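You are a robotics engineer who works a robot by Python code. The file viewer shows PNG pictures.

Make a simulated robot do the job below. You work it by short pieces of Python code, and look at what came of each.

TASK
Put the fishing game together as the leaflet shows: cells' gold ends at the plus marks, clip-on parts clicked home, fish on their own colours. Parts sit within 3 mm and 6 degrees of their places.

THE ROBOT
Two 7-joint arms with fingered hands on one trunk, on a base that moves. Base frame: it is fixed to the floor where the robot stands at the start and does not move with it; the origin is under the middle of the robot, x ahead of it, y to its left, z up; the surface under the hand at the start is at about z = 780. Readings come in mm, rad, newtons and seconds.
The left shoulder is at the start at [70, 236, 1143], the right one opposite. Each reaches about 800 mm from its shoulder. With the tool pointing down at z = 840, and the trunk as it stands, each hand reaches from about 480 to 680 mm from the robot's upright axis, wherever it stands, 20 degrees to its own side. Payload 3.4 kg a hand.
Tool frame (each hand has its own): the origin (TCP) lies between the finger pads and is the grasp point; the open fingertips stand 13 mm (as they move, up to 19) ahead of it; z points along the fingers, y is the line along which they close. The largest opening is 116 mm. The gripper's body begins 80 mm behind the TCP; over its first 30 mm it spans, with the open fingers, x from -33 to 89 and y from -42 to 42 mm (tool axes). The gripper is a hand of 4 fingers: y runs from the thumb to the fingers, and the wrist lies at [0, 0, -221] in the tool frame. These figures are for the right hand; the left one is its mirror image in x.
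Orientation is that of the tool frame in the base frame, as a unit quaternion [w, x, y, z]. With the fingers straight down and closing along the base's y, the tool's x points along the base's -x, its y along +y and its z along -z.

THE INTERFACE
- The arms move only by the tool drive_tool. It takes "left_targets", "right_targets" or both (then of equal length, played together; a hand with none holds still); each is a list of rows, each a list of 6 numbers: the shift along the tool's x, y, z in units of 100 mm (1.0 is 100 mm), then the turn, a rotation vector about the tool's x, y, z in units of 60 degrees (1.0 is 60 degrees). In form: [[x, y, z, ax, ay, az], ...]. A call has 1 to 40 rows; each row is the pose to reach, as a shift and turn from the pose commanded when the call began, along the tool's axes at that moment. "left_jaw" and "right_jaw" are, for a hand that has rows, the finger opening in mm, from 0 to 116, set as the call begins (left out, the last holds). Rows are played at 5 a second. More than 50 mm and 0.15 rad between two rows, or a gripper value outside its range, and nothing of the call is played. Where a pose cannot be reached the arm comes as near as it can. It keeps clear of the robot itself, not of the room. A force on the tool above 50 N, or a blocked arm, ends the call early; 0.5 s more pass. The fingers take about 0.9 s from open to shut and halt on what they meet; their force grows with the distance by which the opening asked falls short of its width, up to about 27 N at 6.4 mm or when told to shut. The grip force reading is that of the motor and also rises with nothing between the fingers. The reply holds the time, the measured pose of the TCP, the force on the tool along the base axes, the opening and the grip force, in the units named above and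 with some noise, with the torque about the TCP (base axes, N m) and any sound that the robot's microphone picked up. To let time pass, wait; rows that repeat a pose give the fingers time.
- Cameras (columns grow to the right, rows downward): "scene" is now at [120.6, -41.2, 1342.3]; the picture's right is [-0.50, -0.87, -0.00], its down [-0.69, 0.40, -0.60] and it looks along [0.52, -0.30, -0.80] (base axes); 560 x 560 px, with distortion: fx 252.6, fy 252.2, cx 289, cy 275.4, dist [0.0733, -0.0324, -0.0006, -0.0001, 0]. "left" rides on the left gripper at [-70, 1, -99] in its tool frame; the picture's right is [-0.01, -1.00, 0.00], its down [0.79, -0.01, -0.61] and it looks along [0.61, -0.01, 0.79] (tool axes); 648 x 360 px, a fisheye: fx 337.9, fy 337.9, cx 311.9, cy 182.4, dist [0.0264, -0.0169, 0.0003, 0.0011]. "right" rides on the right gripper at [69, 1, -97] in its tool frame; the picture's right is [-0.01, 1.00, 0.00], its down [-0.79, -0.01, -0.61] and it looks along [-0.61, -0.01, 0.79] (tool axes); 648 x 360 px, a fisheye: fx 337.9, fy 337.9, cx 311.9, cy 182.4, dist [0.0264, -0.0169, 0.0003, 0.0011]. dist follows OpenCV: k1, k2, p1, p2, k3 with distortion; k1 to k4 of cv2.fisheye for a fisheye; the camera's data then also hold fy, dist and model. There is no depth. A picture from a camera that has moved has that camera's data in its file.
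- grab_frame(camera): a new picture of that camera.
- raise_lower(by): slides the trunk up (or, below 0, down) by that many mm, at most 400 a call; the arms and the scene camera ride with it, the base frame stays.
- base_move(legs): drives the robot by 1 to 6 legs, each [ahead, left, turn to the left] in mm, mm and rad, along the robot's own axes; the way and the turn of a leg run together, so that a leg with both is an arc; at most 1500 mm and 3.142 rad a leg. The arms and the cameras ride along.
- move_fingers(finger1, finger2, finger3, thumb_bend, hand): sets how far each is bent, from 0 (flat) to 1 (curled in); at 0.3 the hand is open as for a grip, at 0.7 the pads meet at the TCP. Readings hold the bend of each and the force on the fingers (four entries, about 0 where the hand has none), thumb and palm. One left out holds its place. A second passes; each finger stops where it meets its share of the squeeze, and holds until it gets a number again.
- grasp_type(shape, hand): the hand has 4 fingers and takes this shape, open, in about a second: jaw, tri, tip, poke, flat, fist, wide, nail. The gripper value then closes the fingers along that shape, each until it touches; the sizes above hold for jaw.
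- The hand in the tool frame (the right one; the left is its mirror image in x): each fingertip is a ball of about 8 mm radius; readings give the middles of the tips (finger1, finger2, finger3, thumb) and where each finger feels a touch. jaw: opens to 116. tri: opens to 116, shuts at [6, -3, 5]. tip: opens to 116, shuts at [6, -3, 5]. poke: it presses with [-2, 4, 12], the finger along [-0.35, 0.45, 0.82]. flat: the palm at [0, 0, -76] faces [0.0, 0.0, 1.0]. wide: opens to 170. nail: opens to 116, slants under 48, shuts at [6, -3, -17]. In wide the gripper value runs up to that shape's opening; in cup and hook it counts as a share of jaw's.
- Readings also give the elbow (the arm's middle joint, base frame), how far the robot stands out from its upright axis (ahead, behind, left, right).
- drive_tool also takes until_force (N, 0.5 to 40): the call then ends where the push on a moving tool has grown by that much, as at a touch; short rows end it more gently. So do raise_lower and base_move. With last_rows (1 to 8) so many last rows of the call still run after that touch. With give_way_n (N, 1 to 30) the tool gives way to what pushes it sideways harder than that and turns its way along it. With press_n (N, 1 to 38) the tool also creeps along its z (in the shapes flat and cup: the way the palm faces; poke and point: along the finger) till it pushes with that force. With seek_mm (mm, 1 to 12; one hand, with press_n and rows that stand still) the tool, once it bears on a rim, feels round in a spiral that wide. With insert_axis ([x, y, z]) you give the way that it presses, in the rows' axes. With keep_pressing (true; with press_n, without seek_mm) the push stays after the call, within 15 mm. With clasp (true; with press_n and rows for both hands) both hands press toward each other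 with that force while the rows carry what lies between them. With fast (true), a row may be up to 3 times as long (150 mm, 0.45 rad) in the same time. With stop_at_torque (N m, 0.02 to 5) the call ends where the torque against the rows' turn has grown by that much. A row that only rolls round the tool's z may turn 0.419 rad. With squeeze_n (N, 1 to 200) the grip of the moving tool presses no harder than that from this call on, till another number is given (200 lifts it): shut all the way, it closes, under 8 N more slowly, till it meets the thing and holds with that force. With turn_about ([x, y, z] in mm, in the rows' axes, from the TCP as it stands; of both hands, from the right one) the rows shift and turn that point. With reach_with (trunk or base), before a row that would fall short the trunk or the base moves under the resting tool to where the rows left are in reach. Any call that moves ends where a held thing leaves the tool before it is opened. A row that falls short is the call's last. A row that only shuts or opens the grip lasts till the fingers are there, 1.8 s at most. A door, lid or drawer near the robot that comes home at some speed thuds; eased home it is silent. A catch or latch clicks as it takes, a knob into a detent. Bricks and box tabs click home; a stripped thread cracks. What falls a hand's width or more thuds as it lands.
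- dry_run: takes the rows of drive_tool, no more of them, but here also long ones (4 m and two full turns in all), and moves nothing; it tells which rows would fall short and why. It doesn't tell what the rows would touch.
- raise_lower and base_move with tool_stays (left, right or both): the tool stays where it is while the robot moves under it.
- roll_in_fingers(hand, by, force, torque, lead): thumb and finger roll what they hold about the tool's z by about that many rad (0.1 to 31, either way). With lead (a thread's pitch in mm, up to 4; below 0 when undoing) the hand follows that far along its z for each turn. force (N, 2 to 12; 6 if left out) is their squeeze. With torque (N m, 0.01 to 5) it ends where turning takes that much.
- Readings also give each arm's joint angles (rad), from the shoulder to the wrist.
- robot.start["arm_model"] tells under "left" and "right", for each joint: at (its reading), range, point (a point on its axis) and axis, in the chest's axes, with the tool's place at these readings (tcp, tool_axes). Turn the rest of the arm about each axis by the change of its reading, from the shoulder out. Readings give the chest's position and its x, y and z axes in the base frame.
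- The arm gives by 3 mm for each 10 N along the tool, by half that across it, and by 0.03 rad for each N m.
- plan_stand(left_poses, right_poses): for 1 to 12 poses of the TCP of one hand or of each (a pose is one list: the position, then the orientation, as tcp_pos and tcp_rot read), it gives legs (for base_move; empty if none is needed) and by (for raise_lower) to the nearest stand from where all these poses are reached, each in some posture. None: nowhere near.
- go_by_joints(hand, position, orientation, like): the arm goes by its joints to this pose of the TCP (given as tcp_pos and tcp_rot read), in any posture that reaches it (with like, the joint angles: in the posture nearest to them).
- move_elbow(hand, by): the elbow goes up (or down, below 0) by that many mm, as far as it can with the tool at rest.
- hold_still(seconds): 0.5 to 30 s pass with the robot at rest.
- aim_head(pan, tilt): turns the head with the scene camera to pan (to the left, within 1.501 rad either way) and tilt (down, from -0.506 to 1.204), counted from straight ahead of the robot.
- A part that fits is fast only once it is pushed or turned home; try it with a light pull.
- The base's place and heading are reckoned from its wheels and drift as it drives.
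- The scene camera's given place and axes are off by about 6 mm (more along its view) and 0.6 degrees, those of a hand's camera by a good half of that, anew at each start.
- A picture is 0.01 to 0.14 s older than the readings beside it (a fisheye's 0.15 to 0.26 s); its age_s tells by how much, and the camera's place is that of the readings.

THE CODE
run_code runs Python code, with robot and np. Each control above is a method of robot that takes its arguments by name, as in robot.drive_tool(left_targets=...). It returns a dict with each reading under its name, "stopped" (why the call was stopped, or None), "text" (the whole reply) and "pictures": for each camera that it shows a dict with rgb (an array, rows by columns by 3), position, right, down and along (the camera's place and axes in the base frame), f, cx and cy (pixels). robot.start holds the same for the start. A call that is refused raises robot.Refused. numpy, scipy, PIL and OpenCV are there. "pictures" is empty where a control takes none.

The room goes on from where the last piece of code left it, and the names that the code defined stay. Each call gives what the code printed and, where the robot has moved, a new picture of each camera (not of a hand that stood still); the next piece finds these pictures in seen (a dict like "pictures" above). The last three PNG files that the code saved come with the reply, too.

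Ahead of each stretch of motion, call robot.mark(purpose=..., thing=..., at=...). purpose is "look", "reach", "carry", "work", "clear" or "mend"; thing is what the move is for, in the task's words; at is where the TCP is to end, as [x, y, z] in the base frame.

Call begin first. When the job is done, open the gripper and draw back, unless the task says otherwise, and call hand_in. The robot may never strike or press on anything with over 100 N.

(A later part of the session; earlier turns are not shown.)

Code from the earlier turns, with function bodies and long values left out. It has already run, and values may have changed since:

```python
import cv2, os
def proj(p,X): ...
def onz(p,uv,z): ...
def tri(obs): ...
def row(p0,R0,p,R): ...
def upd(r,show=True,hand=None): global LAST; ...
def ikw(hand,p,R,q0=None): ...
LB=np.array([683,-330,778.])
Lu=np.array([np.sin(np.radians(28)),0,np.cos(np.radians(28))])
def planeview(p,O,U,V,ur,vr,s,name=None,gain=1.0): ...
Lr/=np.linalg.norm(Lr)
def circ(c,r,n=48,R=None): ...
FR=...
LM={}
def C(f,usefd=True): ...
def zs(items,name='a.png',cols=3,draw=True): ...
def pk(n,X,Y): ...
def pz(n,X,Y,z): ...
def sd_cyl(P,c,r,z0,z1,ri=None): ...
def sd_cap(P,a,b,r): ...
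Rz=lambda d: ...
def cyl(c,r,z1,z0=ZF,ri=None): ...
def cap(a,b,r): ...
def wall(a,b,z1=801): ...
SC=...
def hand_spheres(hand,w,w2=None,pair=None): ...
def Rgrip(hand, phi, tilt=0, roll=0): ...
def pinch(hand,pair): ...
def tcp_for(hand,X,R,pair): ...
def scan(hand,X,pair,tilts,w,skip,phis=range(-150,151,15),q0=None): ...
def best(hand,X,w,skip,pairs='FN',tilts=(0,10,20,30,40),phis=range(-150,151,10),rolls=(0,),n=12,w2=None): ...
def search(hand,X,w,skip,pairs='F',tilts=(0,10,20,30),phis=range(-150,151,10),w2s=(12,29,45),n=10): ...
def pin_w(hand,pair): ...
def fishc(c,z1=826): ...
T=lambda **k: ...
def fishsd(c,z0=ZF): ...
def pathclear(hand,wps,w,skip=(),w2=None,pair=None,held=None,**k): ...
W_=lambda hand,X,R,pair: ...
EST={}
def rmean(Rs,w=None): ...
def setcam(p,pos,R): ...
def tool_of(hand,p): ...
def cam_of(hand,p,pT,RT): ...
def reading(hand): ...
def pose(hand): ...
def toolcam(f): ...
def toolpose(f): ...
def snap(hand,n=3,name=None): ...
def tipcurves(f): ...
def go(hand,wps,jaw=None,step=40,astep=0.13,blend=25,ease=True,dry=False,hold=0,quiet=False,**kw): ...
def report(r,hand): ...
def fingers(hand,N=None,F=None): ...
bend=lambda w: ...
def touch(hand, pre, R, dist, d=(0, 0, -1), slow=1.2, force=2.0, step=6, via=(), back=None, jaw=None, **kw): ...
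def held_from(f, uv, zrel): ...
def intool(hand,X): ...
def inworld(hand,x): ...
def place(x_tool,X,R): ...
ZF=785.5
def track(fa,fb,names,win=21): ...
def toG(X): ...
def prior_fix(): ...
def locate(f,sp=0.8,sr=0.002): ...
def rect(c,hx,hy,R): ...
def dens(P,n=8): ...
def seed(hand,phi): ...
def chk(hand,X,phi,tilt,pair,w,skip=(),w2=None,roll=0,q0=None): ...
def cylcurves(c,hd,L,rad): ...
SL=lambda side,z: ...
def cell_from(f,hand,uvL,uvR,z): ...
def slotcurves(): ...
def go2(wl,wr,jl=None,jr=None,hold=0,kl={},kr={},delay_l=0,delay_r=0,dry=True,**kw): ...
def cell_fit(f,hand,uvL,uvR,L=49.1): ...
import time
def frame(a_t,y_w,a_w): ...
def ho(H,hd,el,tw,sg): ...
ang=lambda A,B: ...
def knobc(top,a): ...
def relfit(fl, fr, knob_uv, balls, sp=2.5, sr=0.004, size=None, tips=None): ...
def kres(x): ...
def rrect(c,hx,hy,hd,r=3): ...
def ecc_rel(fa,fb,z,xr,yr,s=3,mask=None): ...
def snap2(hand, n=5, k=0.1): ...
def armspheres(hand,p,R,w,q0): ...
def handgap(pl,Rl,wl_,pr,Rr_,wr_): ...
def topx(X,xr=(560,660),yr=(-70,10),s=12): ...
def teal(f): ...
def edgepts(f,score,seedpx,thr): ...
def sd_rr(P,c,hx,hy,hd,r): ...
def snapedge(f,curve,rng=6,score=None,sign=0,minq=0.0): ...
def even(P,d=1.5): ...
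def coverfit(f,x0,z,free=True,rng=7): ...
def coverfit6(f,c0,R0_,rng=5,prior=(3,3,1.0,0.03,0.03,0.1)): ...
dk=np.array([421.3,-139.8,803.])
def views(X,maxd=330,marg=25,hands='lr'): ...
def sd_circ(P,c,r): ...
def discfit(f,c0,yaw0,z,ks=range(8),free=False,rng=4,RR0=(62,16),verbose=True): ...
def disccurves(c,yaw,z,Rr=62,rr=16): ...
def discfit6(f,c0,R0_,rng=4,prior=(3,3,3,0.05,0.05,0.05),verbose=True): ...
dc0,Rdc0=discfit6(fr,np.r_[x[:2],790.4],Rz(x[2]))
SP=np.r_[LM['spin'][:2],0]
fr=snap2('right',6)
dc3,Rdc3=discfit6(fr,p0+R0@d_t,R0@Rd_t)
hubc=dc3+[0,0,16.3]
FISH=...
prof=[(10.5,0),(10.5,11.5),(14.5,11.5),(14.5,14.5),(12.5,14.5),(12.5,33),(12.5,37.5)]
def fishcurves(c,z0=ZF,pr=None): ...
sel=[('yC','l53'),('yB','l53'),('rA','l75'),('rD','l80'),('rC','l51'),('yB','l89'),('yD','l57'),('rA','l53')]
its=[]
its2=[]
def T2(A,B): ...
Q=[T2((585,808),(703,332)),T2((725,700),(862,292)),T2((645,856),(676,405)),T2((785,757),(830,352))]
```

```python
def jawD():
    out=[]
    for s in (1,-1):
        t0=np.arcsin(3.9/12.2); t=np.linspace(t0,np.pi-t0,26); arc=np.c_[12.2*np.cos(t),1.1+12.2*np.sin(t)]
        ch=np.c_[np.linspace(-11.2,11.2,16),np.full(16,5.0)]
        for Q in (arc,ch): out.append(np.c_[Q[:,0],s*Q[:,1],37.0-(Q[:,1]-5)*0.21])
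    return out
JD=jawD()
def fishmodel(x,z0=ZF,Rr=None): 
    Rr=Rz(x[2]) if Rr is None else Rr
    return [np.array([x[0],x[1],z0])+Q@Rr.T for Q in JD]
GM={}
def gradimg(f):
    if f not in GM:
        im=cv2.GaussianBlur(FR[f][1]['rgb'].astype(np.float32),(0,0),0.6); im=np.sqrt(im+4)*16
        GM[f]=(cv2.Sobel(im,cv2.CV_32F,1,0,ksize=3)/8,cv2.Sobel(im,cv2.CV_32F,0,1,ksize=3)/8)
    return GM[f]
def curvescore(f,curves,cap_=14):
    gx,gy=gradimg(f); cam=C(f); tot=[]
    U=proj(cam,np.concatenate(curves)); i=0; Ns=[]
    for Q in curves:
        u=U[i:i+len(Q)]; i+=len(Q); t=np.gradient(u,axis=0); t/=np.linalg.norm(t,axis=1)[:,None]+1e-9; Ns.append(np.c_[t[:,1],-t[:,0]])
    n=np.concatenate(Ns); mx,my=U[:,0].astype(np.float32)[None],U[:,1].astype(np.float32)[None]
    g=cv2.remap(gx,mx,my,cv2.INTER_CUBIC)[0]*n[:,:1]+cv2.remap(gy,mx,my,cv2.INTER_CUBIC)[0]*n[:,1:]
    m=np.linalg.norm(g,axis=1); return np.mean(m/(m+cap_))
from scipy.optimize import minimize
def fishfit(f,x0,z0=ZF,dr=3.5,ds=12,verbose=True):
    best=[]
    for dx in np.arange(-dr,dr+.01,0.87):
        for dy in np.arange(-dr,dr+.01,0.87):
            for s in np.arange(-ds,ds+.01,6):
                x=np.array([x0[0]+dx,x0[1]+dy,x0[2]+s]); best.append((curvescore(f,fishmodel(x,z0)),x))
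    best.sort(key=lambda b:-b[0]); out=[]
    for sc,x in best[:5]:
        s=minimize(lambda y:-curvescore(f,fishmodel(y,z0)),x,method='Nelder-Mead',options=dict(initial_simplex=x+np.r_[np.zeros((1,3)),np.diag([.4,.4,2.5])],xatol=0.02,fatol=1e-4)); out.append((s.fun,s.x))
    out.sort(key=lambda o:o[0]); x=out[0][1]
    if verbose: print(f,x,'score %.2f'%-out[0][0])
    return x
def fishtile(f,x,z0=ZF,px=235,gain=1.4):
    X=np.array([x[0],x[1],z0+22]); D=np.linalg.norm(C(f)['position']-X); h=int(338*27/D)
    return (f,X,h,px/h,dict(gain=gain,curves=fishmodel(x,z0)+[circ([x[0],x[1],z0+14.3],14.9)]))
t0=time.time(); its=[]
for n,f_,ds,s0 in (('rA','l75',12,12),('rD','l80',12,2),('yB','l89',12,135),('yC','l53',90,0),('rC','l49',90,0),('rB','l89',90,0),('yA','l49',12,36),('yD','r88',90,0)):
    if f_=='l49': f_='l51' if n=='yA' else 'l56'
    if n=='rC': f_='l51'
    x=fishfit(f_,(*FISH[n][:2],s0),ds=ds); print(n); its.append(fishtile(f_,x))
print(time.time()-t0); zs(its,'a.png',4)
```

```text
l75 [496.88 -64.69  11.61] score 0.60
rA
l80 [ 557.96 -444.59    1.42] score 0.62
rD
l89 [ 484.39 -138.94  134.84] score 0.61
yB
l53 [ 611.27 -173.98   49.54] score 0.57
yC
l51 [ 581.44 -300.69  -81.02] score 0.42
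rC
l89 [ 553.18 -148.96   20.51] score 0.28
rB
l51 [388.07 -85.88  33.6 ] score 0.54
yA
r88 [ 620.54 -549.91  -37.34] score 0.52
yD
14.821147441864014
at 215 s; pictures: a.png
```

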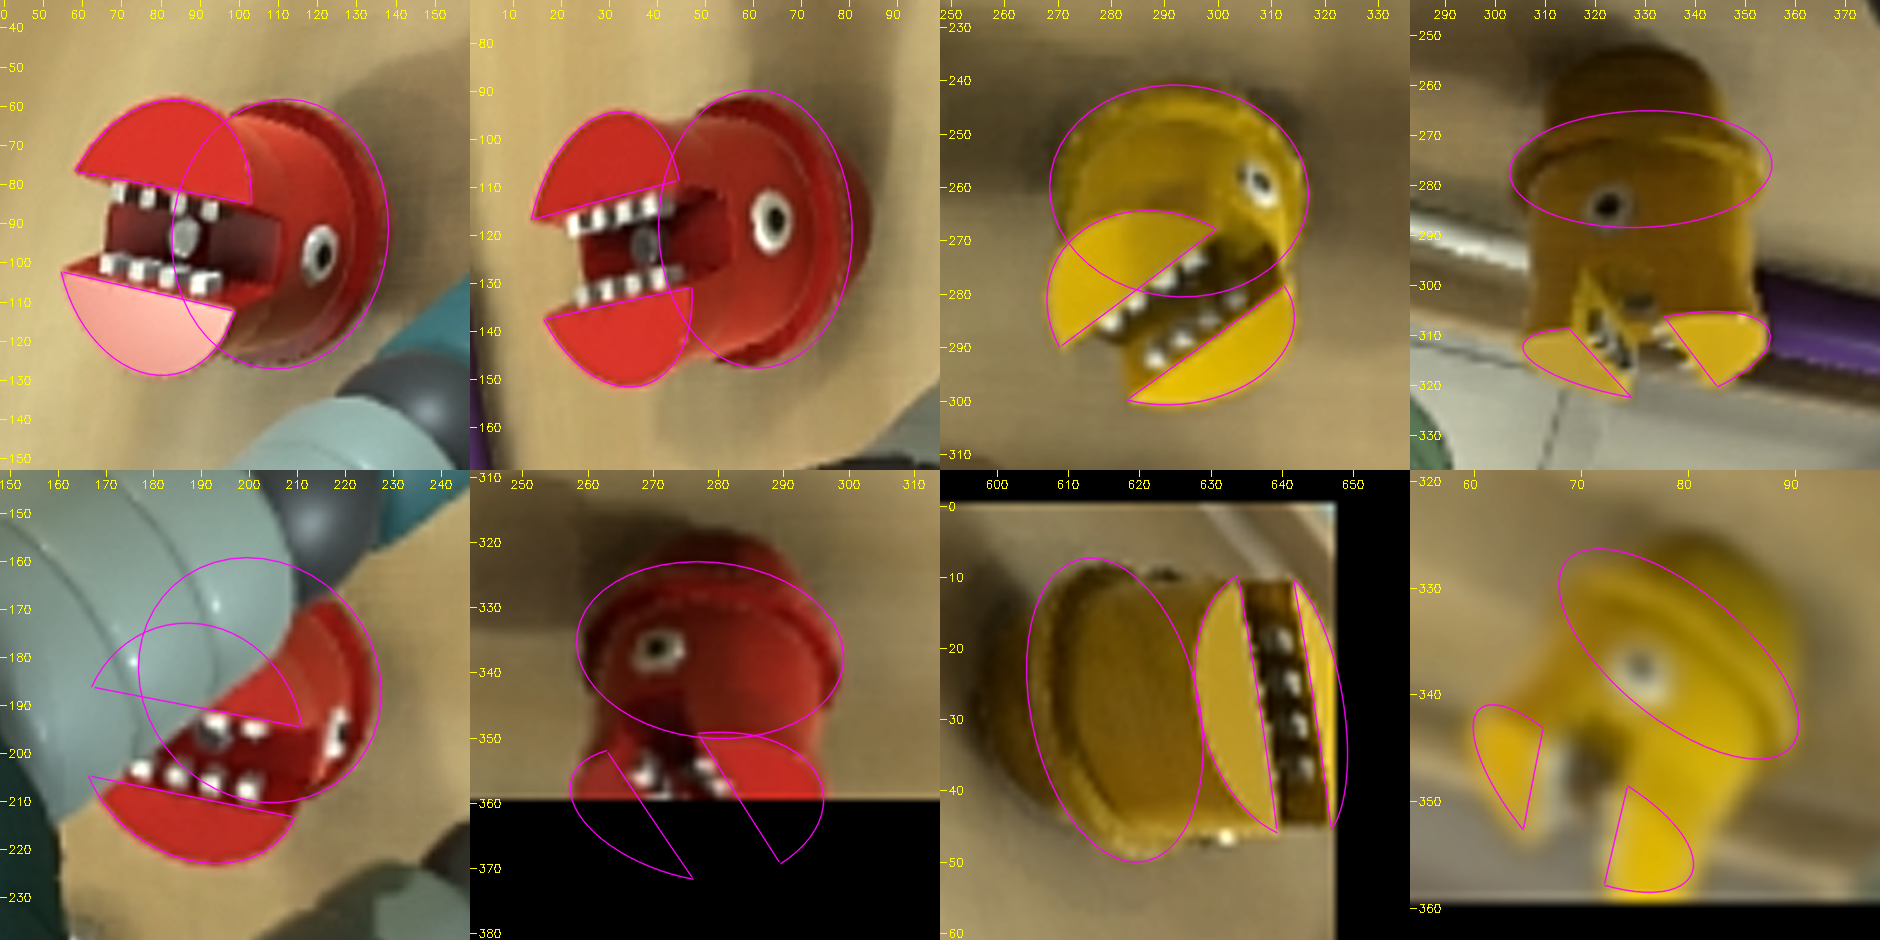

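```python
FISH={'rA':(496.9,-64.7,11.6),'rB':(553.5,-148.5,20),'rC':(581.4,-300.7,99),'rD':(558.5,-444.5,1.5),'yA':(387.5,-85,34),'yB':(484.6,-138.8,134.8),'yC':(611.5,-174,49.5),'yD':(621,-550,143)}
def fishsd(c,z0=ZF):
    c=np.array(c[:2],float); return lambda P:np.minimum(sd_cyl(P,c,14.4,z0+11.5,z0+14.5),sd_cyl(P,c,13.2,z0,z0+36.5))
for n,v in FISH.items(): SC[n]=fishsd(v)
DT=825.0; DYAW=-2.2; SPc=LM['spin'][:2].copy()
SC['disc']=cyl(SPc,85,DT,820); SC['dhub']=cyl(SPc,14,841.3,820)
for k in ('pfloor','sgear','sp1','sp2','hW','dW','hP','dP','hO','dO','motor'): SC.pop(k,None)
slot=lambda k:SPc+62.1*(Rz(DYAW+45*k)@[1,0,0])[:2]
def ducksd(c,hd,z0):
    c=np.array(c[:2],float); u=(Rz(hd)@[1,0,0]); P3=lambda a,h:np.r_[c,z0+h]+a*u
    return lambda P:np.min([sd_cyl(P,c,14,z0,z0+19),sd_cap(P,P3(0,13),P3(0,14),12),sd_cap(P,P3(4.7,25),P3(4.7,30.5),8.3),sd_cap(P,P3(10,30),P3(17,30),3.5),sd_cap(P,P3(-12,21),P3(-15,25),4)],0)
SC['duck']=ducksd((421.3,-139.8),1.5,ZF)
def cl_with(models,hand,X,phi,tilt,w,w2,pair='F'):
    R=Rgrip(hand,phi,tilt); p=tcp_for(hand,X,R,pair); c,rr,tags=HS(hand,w,w2,pair); P=p+c@R.T
    return min((float((f(P)-rr).min()),k) for k,f in models.items())
_hs={}
def HS(hand,w,w2,pair):
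    k=(hand,w,w2,pair)
    if k not in _hs: _hs[k]=hand_spheres(hand,w,w2,pinch(hand,pair)[0])
    return _hs[k]
GH=24.0; ZS=DT-12.0
phis=np.arange(-180,180,15)
print('phi   ',' '.join('%4d'%p for p in phis))
for k in range(8):
    M={'duck':ducksd(SPc,-92,841.3)}
    for j in range(8):
        if j!=k and (j%2==0 or k%2==1): M['s%d'%j]=fishsd(slot(j),ZS)
    for t in (12,24):
        print('k%d t%2d'%(k,t),' '.join('%4.0f'%cl_with(M,'left',[*slot(k),ZS+GH],p,t,31,31)[0] for p in phis))
for n,v in FISH.items():
    M={k:f for k,f in SC.items() if k not in (n,'floor','duck') and not (n[0]=='y' and k in ('rA','rB','rC','rD'))}
    for t in (12,24):
        print('%s t%2d'%(n,t),' '.join('%4.0f'%min(30,cl_with(M,'left',[*v[:2],ZF+GH],p,t,34,34)[0]) for p in phis))
```

```text
phi    -180 -165 -150 -135 -120 -105  -90  -75  -60  -45  -30  -15    0   15   30   45   60   75   90  105  120  135  150  165
k0 t12   38   30   22   11    4   -3   -2    3   -4   -7   -3    3   11    1   -4   -7   -6    1   -0   -4    3   12   23   32
k0 t24   30   23   13    3   -2   -7    1    3    0   -2   -1    6   13    3   -2   -2    0    2    1   -5   -5    4   13   24
k1 t12    1   -4   -6   -3   -6   -3    1   -8  -13  -11   -2   -8  -13  -13   -6    1   -8  -13  -11   -3   -3  -13  -13   -6
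k1 t24    4   -3   -7   -5   -6   -1   -3   -6   -5   -5   -1   -3   -5   -6   -3    3   -5   -7   -5    2   -1   -6   -5   -3
k2 t12   -6   -5    5   16   26   32   38   30   23   12    1   -7   -3    3   -6  -10   -3    3   11    1   -4  -12   -2    4
k2 t24   -1  -10   -3    8   18   26   30   24   15    5   -6   -8    2    2   -6   -7   -1    6   13    3   -2   -8   -4    5
k3 t12  -11   -9   -3  -13  -13   -6    1   -4   -6   -3   -6   -3    1   -8  -13  -11    1   -4  -13  -13   -6    1   -8  -13
k3 t24   -5   -3   -1   -5   -5   -7    1   -3   -7   -5   -6   -1    3   -5   -6   -5    2   -1   -5   -6   -3    3   -5   -7
k4 t12   11    1   -4   -7   -3    4   -4   -1    6   14   25   32   38   30   20    9    0   -4    1   -2   -6   -7   -3    3
k4 t24   13    3   -2   -2    1    5   -2   -7    1    6   16   26   30   21   11    2   -6   -3    3    1    0   -2   -1    6
k5 t12  -13  -13   -6    1   -8  -13  -11   -5   -4  -13  -13   -6    1   -4   -6   -3   -6   -3    1   -8  -13  -11   -7   -9
k5 t24   -5   -6   -3    3   -5   -7   -5   -2   -1  -10  -10   -3    4   -3   -7   -5   -6   -1   -6  -10   -6   -5   -5   -3
k6 t12   -4   -1   -9   -8   -3    3   11    1   -4  -10   -7    3   -8   -8    3   14   24   32   38   30   21   11   -1  -11
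k6 t24    2   -1   -9   -5   -1    6   13    3   -2   -8   -7    1   -2  -12   -6    4   15   25   29   22   12    1   -9   -9
k7 t12    1   -8  -13  -11   -1   -7  -13  -13   -6    1   -8  -13  -11  -10   -3  -13  -13   -6    1   -4   -6   -3   -6   -3
k7 t24    3   -6  -10   -7    1   -3   -5   -6   -3    3   -5   -7   -5   -4   -3   -5   -9  -11   -3   -3   -7   -5   -6   -1
rA t12   17   18   15   13   13   14   16   14   13   13   15   17   20   15    9    8   12   20   18   11    8   10   17   19
rA t24   15   15   20   21   21   22   24   22   21   19   15   16   21   19   14   11   15   23   20   13   11   15   20   20
rB t12   -0   -4    1    9    9    7   10   12    5    3    6   15   14    6    3    5    7    9    8   -0   -4    1   10    9
rB t24    3   -0    5   12   10    6    6   12    9    6    9   17   17    8    6    6    6   11   11    4   -0    4   13   11
rC t12   12   11   14   21   18   16   16   15    9    6    6   10   15    9    6    7   11   17   16   14   11   12   17   17
rC t24   20   18   20   17   14   13   16   18   13   10   10   14   19   12   10   11   15   17   15   13   15   19   24   24
rD t12   30   30   25   25   27   30   30   30   30   30   30   30   30   30   30   30   30   30   30   30   30   26   24   26
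rD t24   30   30   30   30   30   30   30   30   30   30   30   30   30   30   30   30   30   30   30   30   30   30   30   30
yA t12   30   30   25   20   17   15   14   14   12   11   11   12   12   11   11   11   12   14   14   15   17   21   26   30
yA t24   30   29   24   20   17   15   14   15   17   19   19   19   20   19   19   19   17   15   14   15   17   20   25   30
yB t12   15   21   28   30   30   30   30   30   23   17   14   14   17    8    1    3   11   14    5    1    6   14   15   13
yB t24   13   17   24   30   30   30   30   27   19   14   12   15   20   12    7    9   16   18   10    7   10   17   16   13
yC t12   10    9   10   10    9    9    8    9   11   14   19   24   29   23   18   13   10    9    8    9    9   10   10    9
yC t24   18   17   17   13   10    9    8    9   11   14   19   24   29   23   18   13   10    9    8    9   11   14   17   17
yD t12   11   11   11   11   11   11   10   11   13   17   22   27   30   26   21   16   13   11   10   11   11   11   11   11
yD t24   19   19   19   16   13   11   10   11   13   17   21   27   30   25   20   16   13   11   10   11   13   17   19   19
at 215 s; pictures: none, as the robot has not moved
```

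```python
def HS(hand,w,w2,pair):
    k=(hand,w,w2,pair)
    if k not in _hs:
        c,rr,tags=hand_spheres(hand,w,w2,pinch(hand,pair)[0]); ex=[]
        for x_ in (-19,19):
            ww=w if x_==pinch(hand,pair)[0] else w2
            for s in (-1,1):
                for dx in (-2.5,2.5): ex.append((x_+dx,s*((ww+16.5)/2+3),11.5))
        _hs[k]=(np.r_[c,ex],np.r_[rr,np.full(len(ex),2.5)],tags)
    return _hs[k]
_hs.clear()
STAT=('rim','HF','HN','deck','cover','knob','dhub','leaflet','wallN')
def slotmodels(k,filled):
    M={s:SC[s] for s in STAT}; M['duck']=ducksd(SPc,-92,841.3)
    for j in filled:
        if j!=k: M['s%d'%j]=fishsd(slot(j),ZS)
    return M
def discgap(hand,X,phi,tilt,w,w2,pair):
    return cl_with({'d':SC['disc']},hand,X,phi,tilt,w,w2,pair)[0]
GH=24.5
for k in (1,3,5,7):
    M=slotmodels(k,range(8)); res=[]
    for pair in 'FN':
        for t in (-35,-25,-15,-8,0,8,15,25,35):
            for dphi in (-15,-8,0,8,15,165,172,180,188,195):
                phi=(DYAW+45*k+dphi+180)%360-180; X=[*slot(k),ZS+GH]
                if discgap('left',X,phi,t,31,31,pair)<1: continue
                c=cl_with(M,'left',X,phi,t,31,31,pair); res.append((round(c[0],1),c[1],pair,t,round(phi)))
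    res.sort(reverse=True); print(k,res[:14])
```

```text
1 [(5.5, 's0', 'N', -35, -137), (5.5, 's0', 'F', 35, 43), (4.5, 's2', 'N', -25, -137), (4.5, 's2', 'F', 25, 43), (3.6, 'rim', 'N', 25, 43), (3.6, 'rim', 'F', -25, -137), (3.2, 's0', 'N', 15, 43), (3.2, 's0', 'F', -15, -137), (2.9, 's2', 'N', -15, -137), (2.9, 's2', 'F', 15, 43), (2.1, 's2', 'N', -35, -145), (2.1, 's2', 'F', 35, 35), (2.1, 's0', 'N', -35, -129), (2.1, 's0', 'F', 35, 51)]
3 [(5.5, 's4', 'F', 35, 133), (5.5, 's2', 'N', -35, -47), (4.5, 's2', 'N', -25, -47), (4.5, 's2', 'F', 25, 133), (3.7, 'rim', 'N', 25, 133), (3.7, 'rim', 'F', -25, -47), (3.2, 's2', 'N', 15, 133), (3.2, 's2', 'F', -15, -47), (2.9, 's2', 'N', -15, -47), (2.9, 's2', 'F', 15, 133), (2.1, 's4', 'N', -35, -55), (2.1, 's4', 'F', 35, 125), (2.1, 's2', 'N', -35, -39), (2.1, 's2', 'F', 35, 141)]
5 [(5.5, 's6', 'F', 35, -137), (5.5, 's4', 'N', -35, 43), (4.5, 's6', 'N', -25, 43), (4.5, 's6', 'F', 25, -137), (3.6, 'rim', 'N', 25, -137), (3.6, 'rim', 'F', -25, 43), (3.2, 's4', 'N', 15, -137), (3.2, 's4', 'F', -15, 43), (2.9, 's6', 'N', -15, 43), (2.9, 's4', 'F', 15, -137), (2.1, 's6', 'N', -35, 35), (2.1, 's6', 'F', 35, -145), (2.1, 's4', 'N', -35, 51), (2.1, 's4', 'F', 35, -129)]
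7 [(5.5, 's6', 'N', -35, 133), (5.5, 's6', 'F', 35, -47), (4.5, 's0', 'N', -25, 133), (4.5, 's0', 'F', 25, -47), (3.5, 'rim', 'N', 25, -47), (3.5, 'rim', 'F', -25, 133), (3.2, 's6', 'N', 15, -47), (3.2, 's6', 'F', -15, 133), (2.9, 's6', 'F', 15, -47), (2.9, 's0', 'N', -15, 133), (2.1, 's6', 'N', -35, 141), (2.1, 's6', 'F', 35, -39), (2.1, 's0', 'N', -35, 125), (2.1, 's0', 'F', 35, -55)]
at 215 s; pictures: none, as the robot has not moved
```

```python
def ikm(hand,X,phi,t,pair):
    R=Rgrip(hand,phi,t); best=-1
    for dz in (0,50):
        q,ep,er,mg=ikw(hand,tcp_for(hand,np.array(X,float)+[0,0,dz],R,pair),R,seed(hand,phi)); 
        if ep>1 or er>0.02: return 'NO(%.0f)'%ep
        best=mg if best<0 else min(best,mg)
    return '%.2f q4 %.2f q7 %.2f'%(best,q[3],q[6])
M={k:f for k,f in SC.items() if k not in ('duck','floor')}
for t in (16,22,28): print(t,[(p,)+tuple(np.round(cl_with(M,'left',[421.3,-139.8,798],p,t,35,35)[0],1) for _ in (0,))+(cl_with(M,'left',[421.3,-139.8,798],p,t,35,35)[1],) for p in (-20,-10,0,10,20,30)])
PLAN=[('rD','right',6,'F',16,88,86.3),('rB','left',4,'F',16,-7,67.8),('rC','left',0,'F',18,-2,-11.2),('rA','left',2,'F',18,88,76.2),('yD','right',7,'F',22,-47,-55.2),('yA','left',3,'F',25,133,53.8),('yB','left',1,'F',25,43,-47),('yC','left',5,'N',-25,43,38.3)]
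gone=['duck']; filled=[]
for n,h,k,pair,t,pp,rot in PLAN:
    M={s:f for s,f in SC.items() if s not in gone+[n,'floor']}; M['duck']=ducksd(SPc,-92,841.3)
    for j in filled: M['s%d'%j]=fishsd(slot(j),ZS)
    Xp=[*FISH[n][:2],ZF+25]; Xs=[*slot(k),ZS+25]
    print(n,h,k,'pick phi %.0f'%(pp-rot),'%.1f %s'%cl_with(M,h,Xp,pp-rot,t,34,34,pair),ikm(h,Xp,pp-rot,t,pair),'| place','%.1f %s'%cl_with(slotmodels(k,filled),h,Xs,pp,t,31,31,pair),ikm(h,Xs,pp,t,pair))
    gone.append(n); filled.append(k)
```

```text
16 [(-20, np.float64(-2.9), 'yA'), (-10, np.float64(-3.9), 'yA'), (0, np.float64(-1.2), 'yA'), (10, np.float64(3.9), 'yA'), (20, np.float64(3.0), 'HN'), (30, np.float64(-2.3), 'HN')]
22 [(-20, np.float64(-0.6), 'yA'), (-10, np.float64(-1.5), 'yA'), (0, np.float64(0.6), 'yA'), (10, np.float64(4.8), 'yA'), (20, np.float64(4.6), 'HN'), (30, np.float64(-0.4), 'HN')]
28 [(-20, np.float64(-0.1), 'HN'), (-10, np.float64(1.0), 'yA'), (0, np.float64(2.6), 'yA'), (10, np.float64(6.3), 'yA'), (20, np.float64(6.2), 'HN'), (30, np.float64(1.5), 'HN')]
rD right 6 pick phi 2 41.7 deck 0.42 q4 1.47 q7 -0.73 | place 17.3 rim 0.44 q4 2.01 q7 -1.52
rB left 4 pick phi -75 13.5 yB 0.41 q4 1.61 q7 -1.79 | place 16.1 rim 0.52 q4 2.00 q7 -0.05
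rC left 0 pick phi 9 12.4 rim 0.39 q4 0.93 q7 -0.52 | place 13.0 duck 0.43 q4 1.46 q7 -0.38
rA left 2 pick phi 12 19.1 yB 0.42 q4 1.80 q7 -0.53 | place 13.0 duck 0.33 q4 2.19 q7 1.36
yD right 7 pick phi 8 28.8 wallF 0.27 q4 0.90 q7 -1.31 | place 4.1 s6 0.58 q4 1.81 q7 0.42
yA left 3 pick phi 79 14.7 wallN 0.13 q4 2.38 q7 0.63 | place 4.7 s2 0.01 q4 2.50 q7 2.41
yB left 1 pick phi 90 10.5 HF 0.44 q4 2.08 q7 0.91 | place 4.7 s0 0.56 q4 1.74 q7 0.32
yC left 5 pick phi 5 17.4 rodA 0.65 q4 1.77 q7 -0.28 | place 4.7 s4 0.27 q4 1.89 q7 1.17
at 215 s; pictures: none, as the robot has not moved
```

```python
robot.mark(purpose='clear',thing='disc',at=[float(v) for v in pose('right')[0]+[0,0,30]])
r=fingers('right',F=0.575)
fr=snap2('right',6); dc4,Rdc4=discfit6(fr,dc3,Rdc3)
fl=snap2('left',6); print(fl)
def duckcurves(c,hd,z0=ZF,Rr=None):
    o=np.array([c[0],c[1],z0]); Rr=Rz(hd) if Rr is None else Rr; T_=lambda Q:o+np.array(Q,float)@Rr.T
    return [T_(circ([0,0,0],13)),T_(circ([0,0,9],14)),T_(circ([0,0,16.5],14)),T_(dens(rect([15,0,31.5],3.5,3.3,np.eye(3)))),T_(dens(rect([-13.5,0,27],3,3.2,np.eye(3))))]
zs([(fl,(421.3,-139.8,803),38,11,dict(gain=1.1,curves=duckcurves((421.3,-139.8),1.5))),(fl,(421.3,-139.8,803),38,11,dict(gain=1.1))]+[(f_,dk,38,11,dict(gain=1.2,curves=duckcurves((421.3,-139.8),1.5))) for f_ in ('r30','l51')],'a.png',2)
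```

```text
t 216.8 right [ 416.6 -294.3  846.6] F [-0.2, -1.4, 1.9] w 37.3 gf 0.8 ff [0.1, 0.1, 1.9, 0.0, 0.0, 0.0]
  >> left_mean force: [0.12, -0.03, -0.11]
  >> right_mean force: [0.23, -0.31, 1.0]
  >> right_touch: [-, -, [-21.7, -21.3, 13.8], -]
  tips [[18.8, 25.5, 3.8], [-19.0, 26.2, 7.3], [-18.8, -22.2, 8.0], [19.2, -25.7, 3.9]] [0.58, 0.57, 0.6, 0.57]
r95 disc [ 434.36 -295.    824.91] ypr [-2.13 -0.25  0.31] mad 0.05 306
l96
at 217 s; pictures: scene, a.png
```

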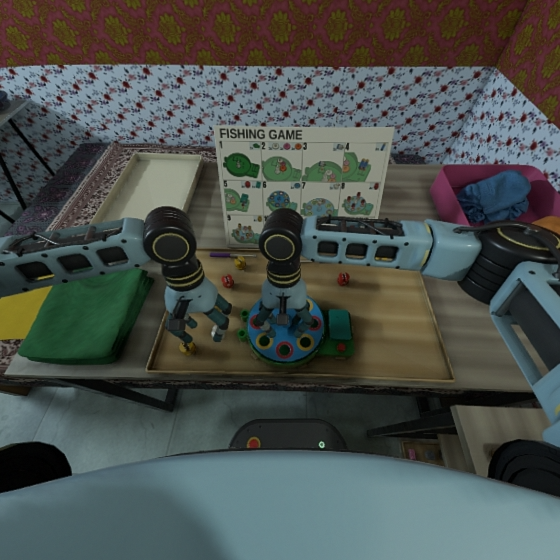

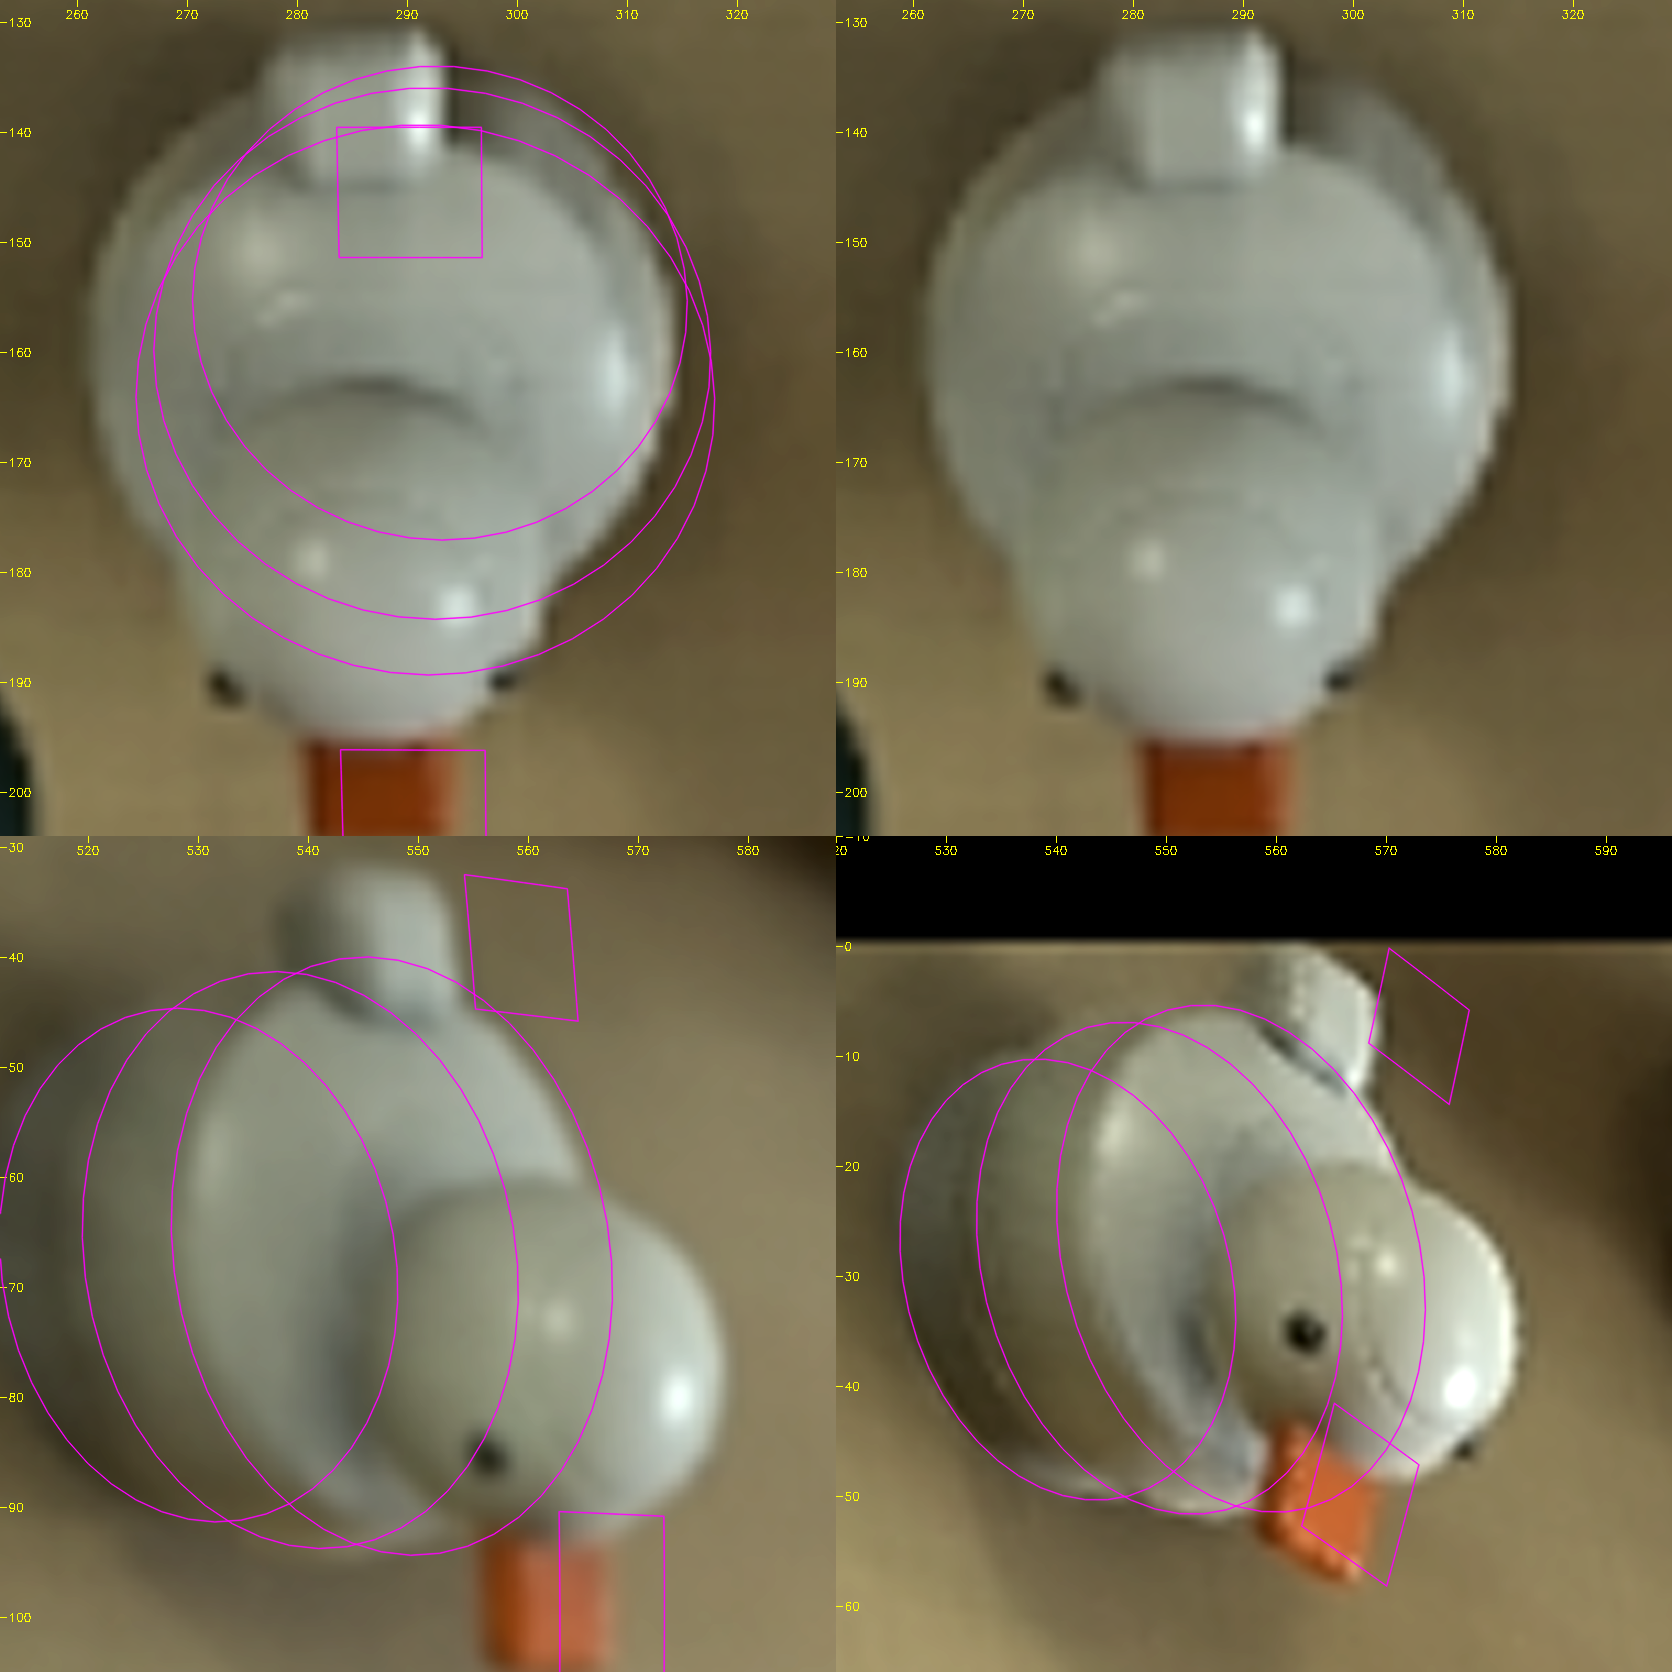

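```python
DK=onz(C(fl),(287.8,160.5),ZF+10.5)[0]; print(DK)
p0,R0=pose('left'); EST['left']=(p0+np.r_[np.array([421.3,-139.8])-DK[:2],0]*[0.6,1,0],R0); print(pose('left')[0]-p0)
DK=np.array([421.3+0.4*(DK[0]-421.3),-139.8,ZF+10.8])
Rdk=Rgrip('left',14,22)
wl=[W_('left',DK+[0,0,30],Rdk,'F'),W_('left',DK+[0,0,10],Rdk,'F'),W_('left',DK,Rdk,'F')]
pR,RR=pose('right'); Rf=Rgrip('right',2,16); hvR=W_('right',[*FISH['rD'][:2],840],Rf,'F')
wr=[(pR+[0,0,4],RR),(pR+[0,-2,38],RR),(hvR[0]+[-15,18,25],Rf),hvR]
print(pathclear('left',wl,37,skip=('floor',)),pathclear('right',wr,37,skip=('disc','dhub')))
Rdp_=Rgrip('left',14-93.7,22); print(handgap(*W_('left',[*SPc,852],Rdp_,'F'),37,*hvR,34),handgap(*W_('left',[*SPc,852],Rdp_,'F'),37,*W_('right',[*FISH['rD'][:2],810],Rf,'F'),34))
robot.mark(purpose='reach',thing='duck',at=[float(v) for v in wl[-1][0]])
r=go2(wl,wr,jl=37,hold=1,kl=dict(step=9,astep=0.07,blend=8),kr=dict(step=32,blend=15))
EST['left']=(0.8*wl[-1][0]+0.2*reading('left')[0],Rdk)
fl=snap2('left',6); fr=snap2('right',6,k=0.3); print(fl,fr,pin_w('left','F'))
xf=fishfit(fr,FISH['rD'])
zs([(fl,DK+[0,0,8],(75,55),8,dict(gain=1.2,curves=duckcurves(DK,1.5)[:3]+tipcurves(fl))),fishtile(fr,xf,px=300)],'a.png',2)
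```

```text
[ 420.81 -142.14  796.  ]
[0.3  2.34 0.  ]
[(4.7, 'duck', 'tipF', [406.0, -144.0, 814.0]), (5.5, 'yA', 'midN', [406.0, -144.0, 808.0]), (6.1, 'HN', 'midN', [406.0, -144.0, 808.0]), (11.2, 'HF', 'midF', [406.0, -144.0, 808.0])] [(13.0, 'sp3', 'tipF', [417.0, -293.0, 853.0]), (14.5, 'rD', 'tipF', [542.0, -445.0, 850.0]), (42.9, 'rim', 'tipF', [488.0, -380.0, 878.0]), (46.4, 'cover', 'tipF', [468.0, -357.0, 880.0])]
41.496068866130514 55.632098671756495
t 220.2 left [ 405.4 -145.   808.7] F [0.6, 0.5, -0.9] w 37.2 gf 0.1 ff [0.0, 0.1, 0.0, 0.0, 0.0, 0.0]
  rows 11 err [-0.43 -1.39  0.65] q [1.199, 0.878, -1.593, 1.976, 1.602, -1.466, -0.243]
t 220.2 right [ 542.3 -444.8  850.3] F [-0.1, 0.4, -0.4] w 37.3 gf 0.1 ff [0.1, 0.1, 0.0, 0.1, 0.0, 0.0]
  rows 11 err [0.68 0.29 0.26] q [1.33, 0.578, -1.503, 1.454, 1.587, -1.67, -0.728]
l97 r98 [ 420.95 -140.1   796.39]
r98 [ 558.78 -443.1     1.93] score 0.55
at 220 s; pictures: scene, right, left
```

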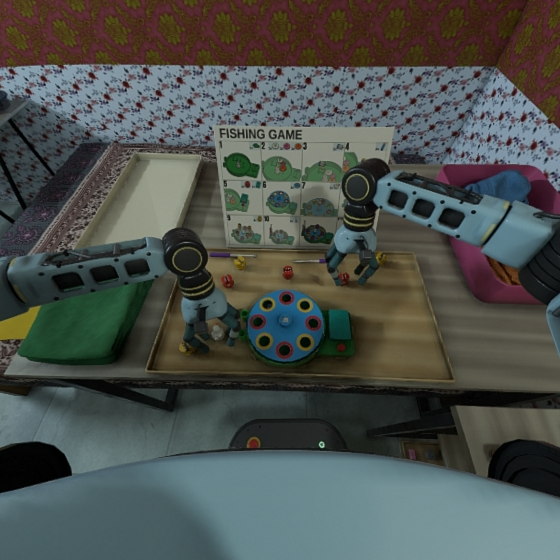

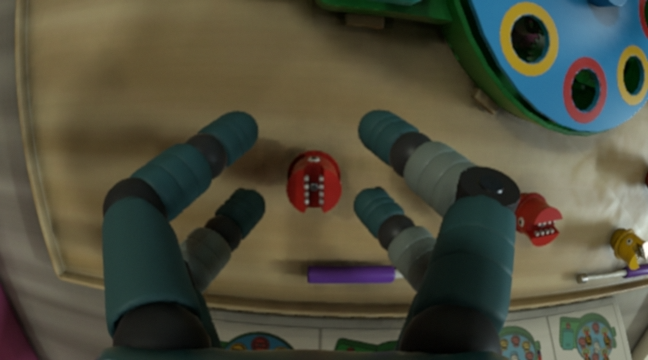

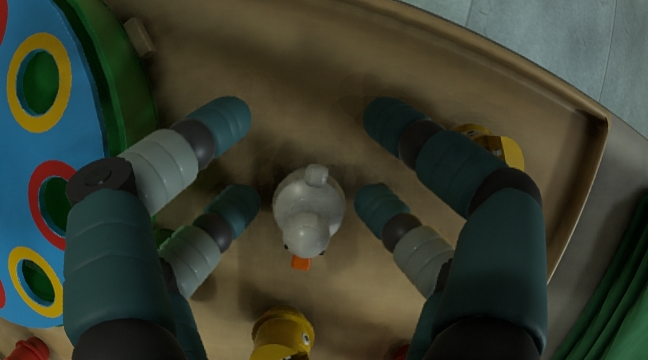

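```python
zs([(fl,DK+[0,0,8],(75,55),8,dict(gain=1.8,curves=duckcurves(DK,1.5)[1:2]+tipcurves(fl))),fishtile(fr,xf,px=300)],'b.png',2)
print(proj(C(fl),DK),proj(C(fl),pin_w('left','F')))
```

```text
[[307.73 203.96]] [[307.08 203.51]]
at 220 s; pictures: none, as the robot has not moved
```

```python
zs([(fl,DK+[0,0,8],(65,58),7,dict(gain=1.8,curves=duckcurves(DK,1.5)[1:2]+tipcurves(fl))),fishtile(fr,xf,px=300)],'b.png',2)
```

```text
at 220 s; pictures: b.png
```

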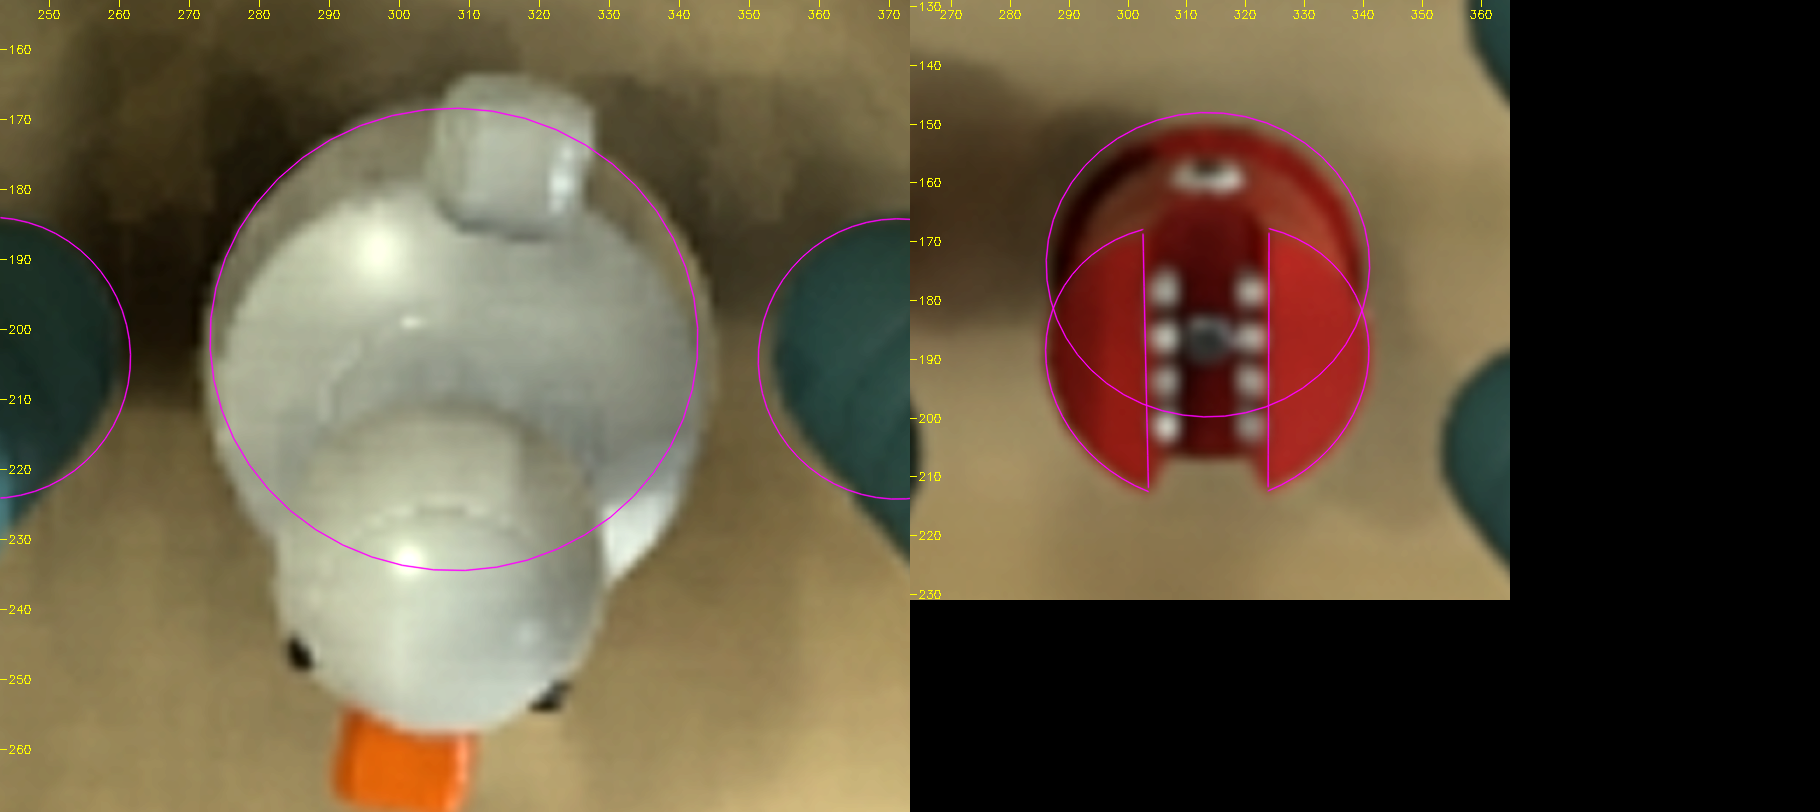

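```python
def duckhead(f,e1,e2,z): 
    P=onz(C(f),np.array([e1,e2]),z); d=P[1]-P[0]; return np.degrees(np.arctan2(d[1],d[0]))-90,P.mean(0),np.linalg.norm(d)
print(duckhead(fl,(285.8,246.5),(321.5,252.5),817.5),duckhead('l96',(273.4,190.5),(298.6,190.0),817.5))
tb=onz(C(fl),np.array([(316,175),(300.5,266)]),811); print(np.degrees(np.arctan2(*(tb[1]-tb[0])[[1,0]])))
r=fingers('left',F=0.69)
p0,R0=pose('left')
if min(r['left_finger forces'][1:3])>3.5:
    robot.mark(purpose='carry',thing='duck',at=[float(v) for v in tcp_for('left',[*SPc,852],Rdp_,'F')])
    rows=[[float(v) for v in row(p0,R0,p0+[0,0,z],R0)] for z in (1.5,5,10,12,12)]
    r=robot.drive_tool(left_targets=rows); upd(r,False); report(r,'left'); EST['left']=(p0+[0,0,12],R0); print(r['left_fingertips'])
fl2=snap2('left',6); print(fl2)
zs([(f_,(308,215),(55,62),8,dict(gain=1.8)) for f_ in (fl,fl2)],'b.png',2)
```

```text
(np.float64(3.6068215489252964), array([ 430.58, -138.73,  817.5 ]), np.float64(12.562287217713106)) (np.float64(2.9898921748965392), array([ 429.46, -141.75,  817.5 ]), np.float64(12.560257781167625))
5.1123246826319795
t 221.2 left [ 405.6 -144.5  809.8] F [0.7, 1.0, 6.2] w 37.7 gf 7.0 ff [0.0, 5.6, 8.0, 0.0, 0.0, 0.0]
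  >> left_mean force: [0.31, 0.94, 2.41]
  >> left_touch: [-, [19.9, 13.7, 7.7], [20.9, -20.6, 11.8], -]
  >> right_mean force: [0.07, 0.06, 0.16]
  tips [[-19.0, 26.2, 4.8], [19.2, 19.3, 6.9], [18.9, -22.1, 7.8], [-17.9, -25.7, 3.5]] [0.57, 0.62, 0.6, 0.57]
t 222.6 left [ 405.3 -145.3  820.2] F [-0.6, -0.7, 0.8] w 37.7 gf 5.4 ff [0.0, 5.2, 5.1, 0.0, 0.0, 0.1]
  >> left_touch: [-, [19.1, 13.4, 6.1], [19.0, -16.1, 7.6], -]
[[-19.0, 26.2, 4.8], [19.6, 18.6, 8.1], [18.8, -21.2, 7.3], [-17.9, -25.7, 3.5]]
l99
at 223 s; pictures: scene, left, b.png
```

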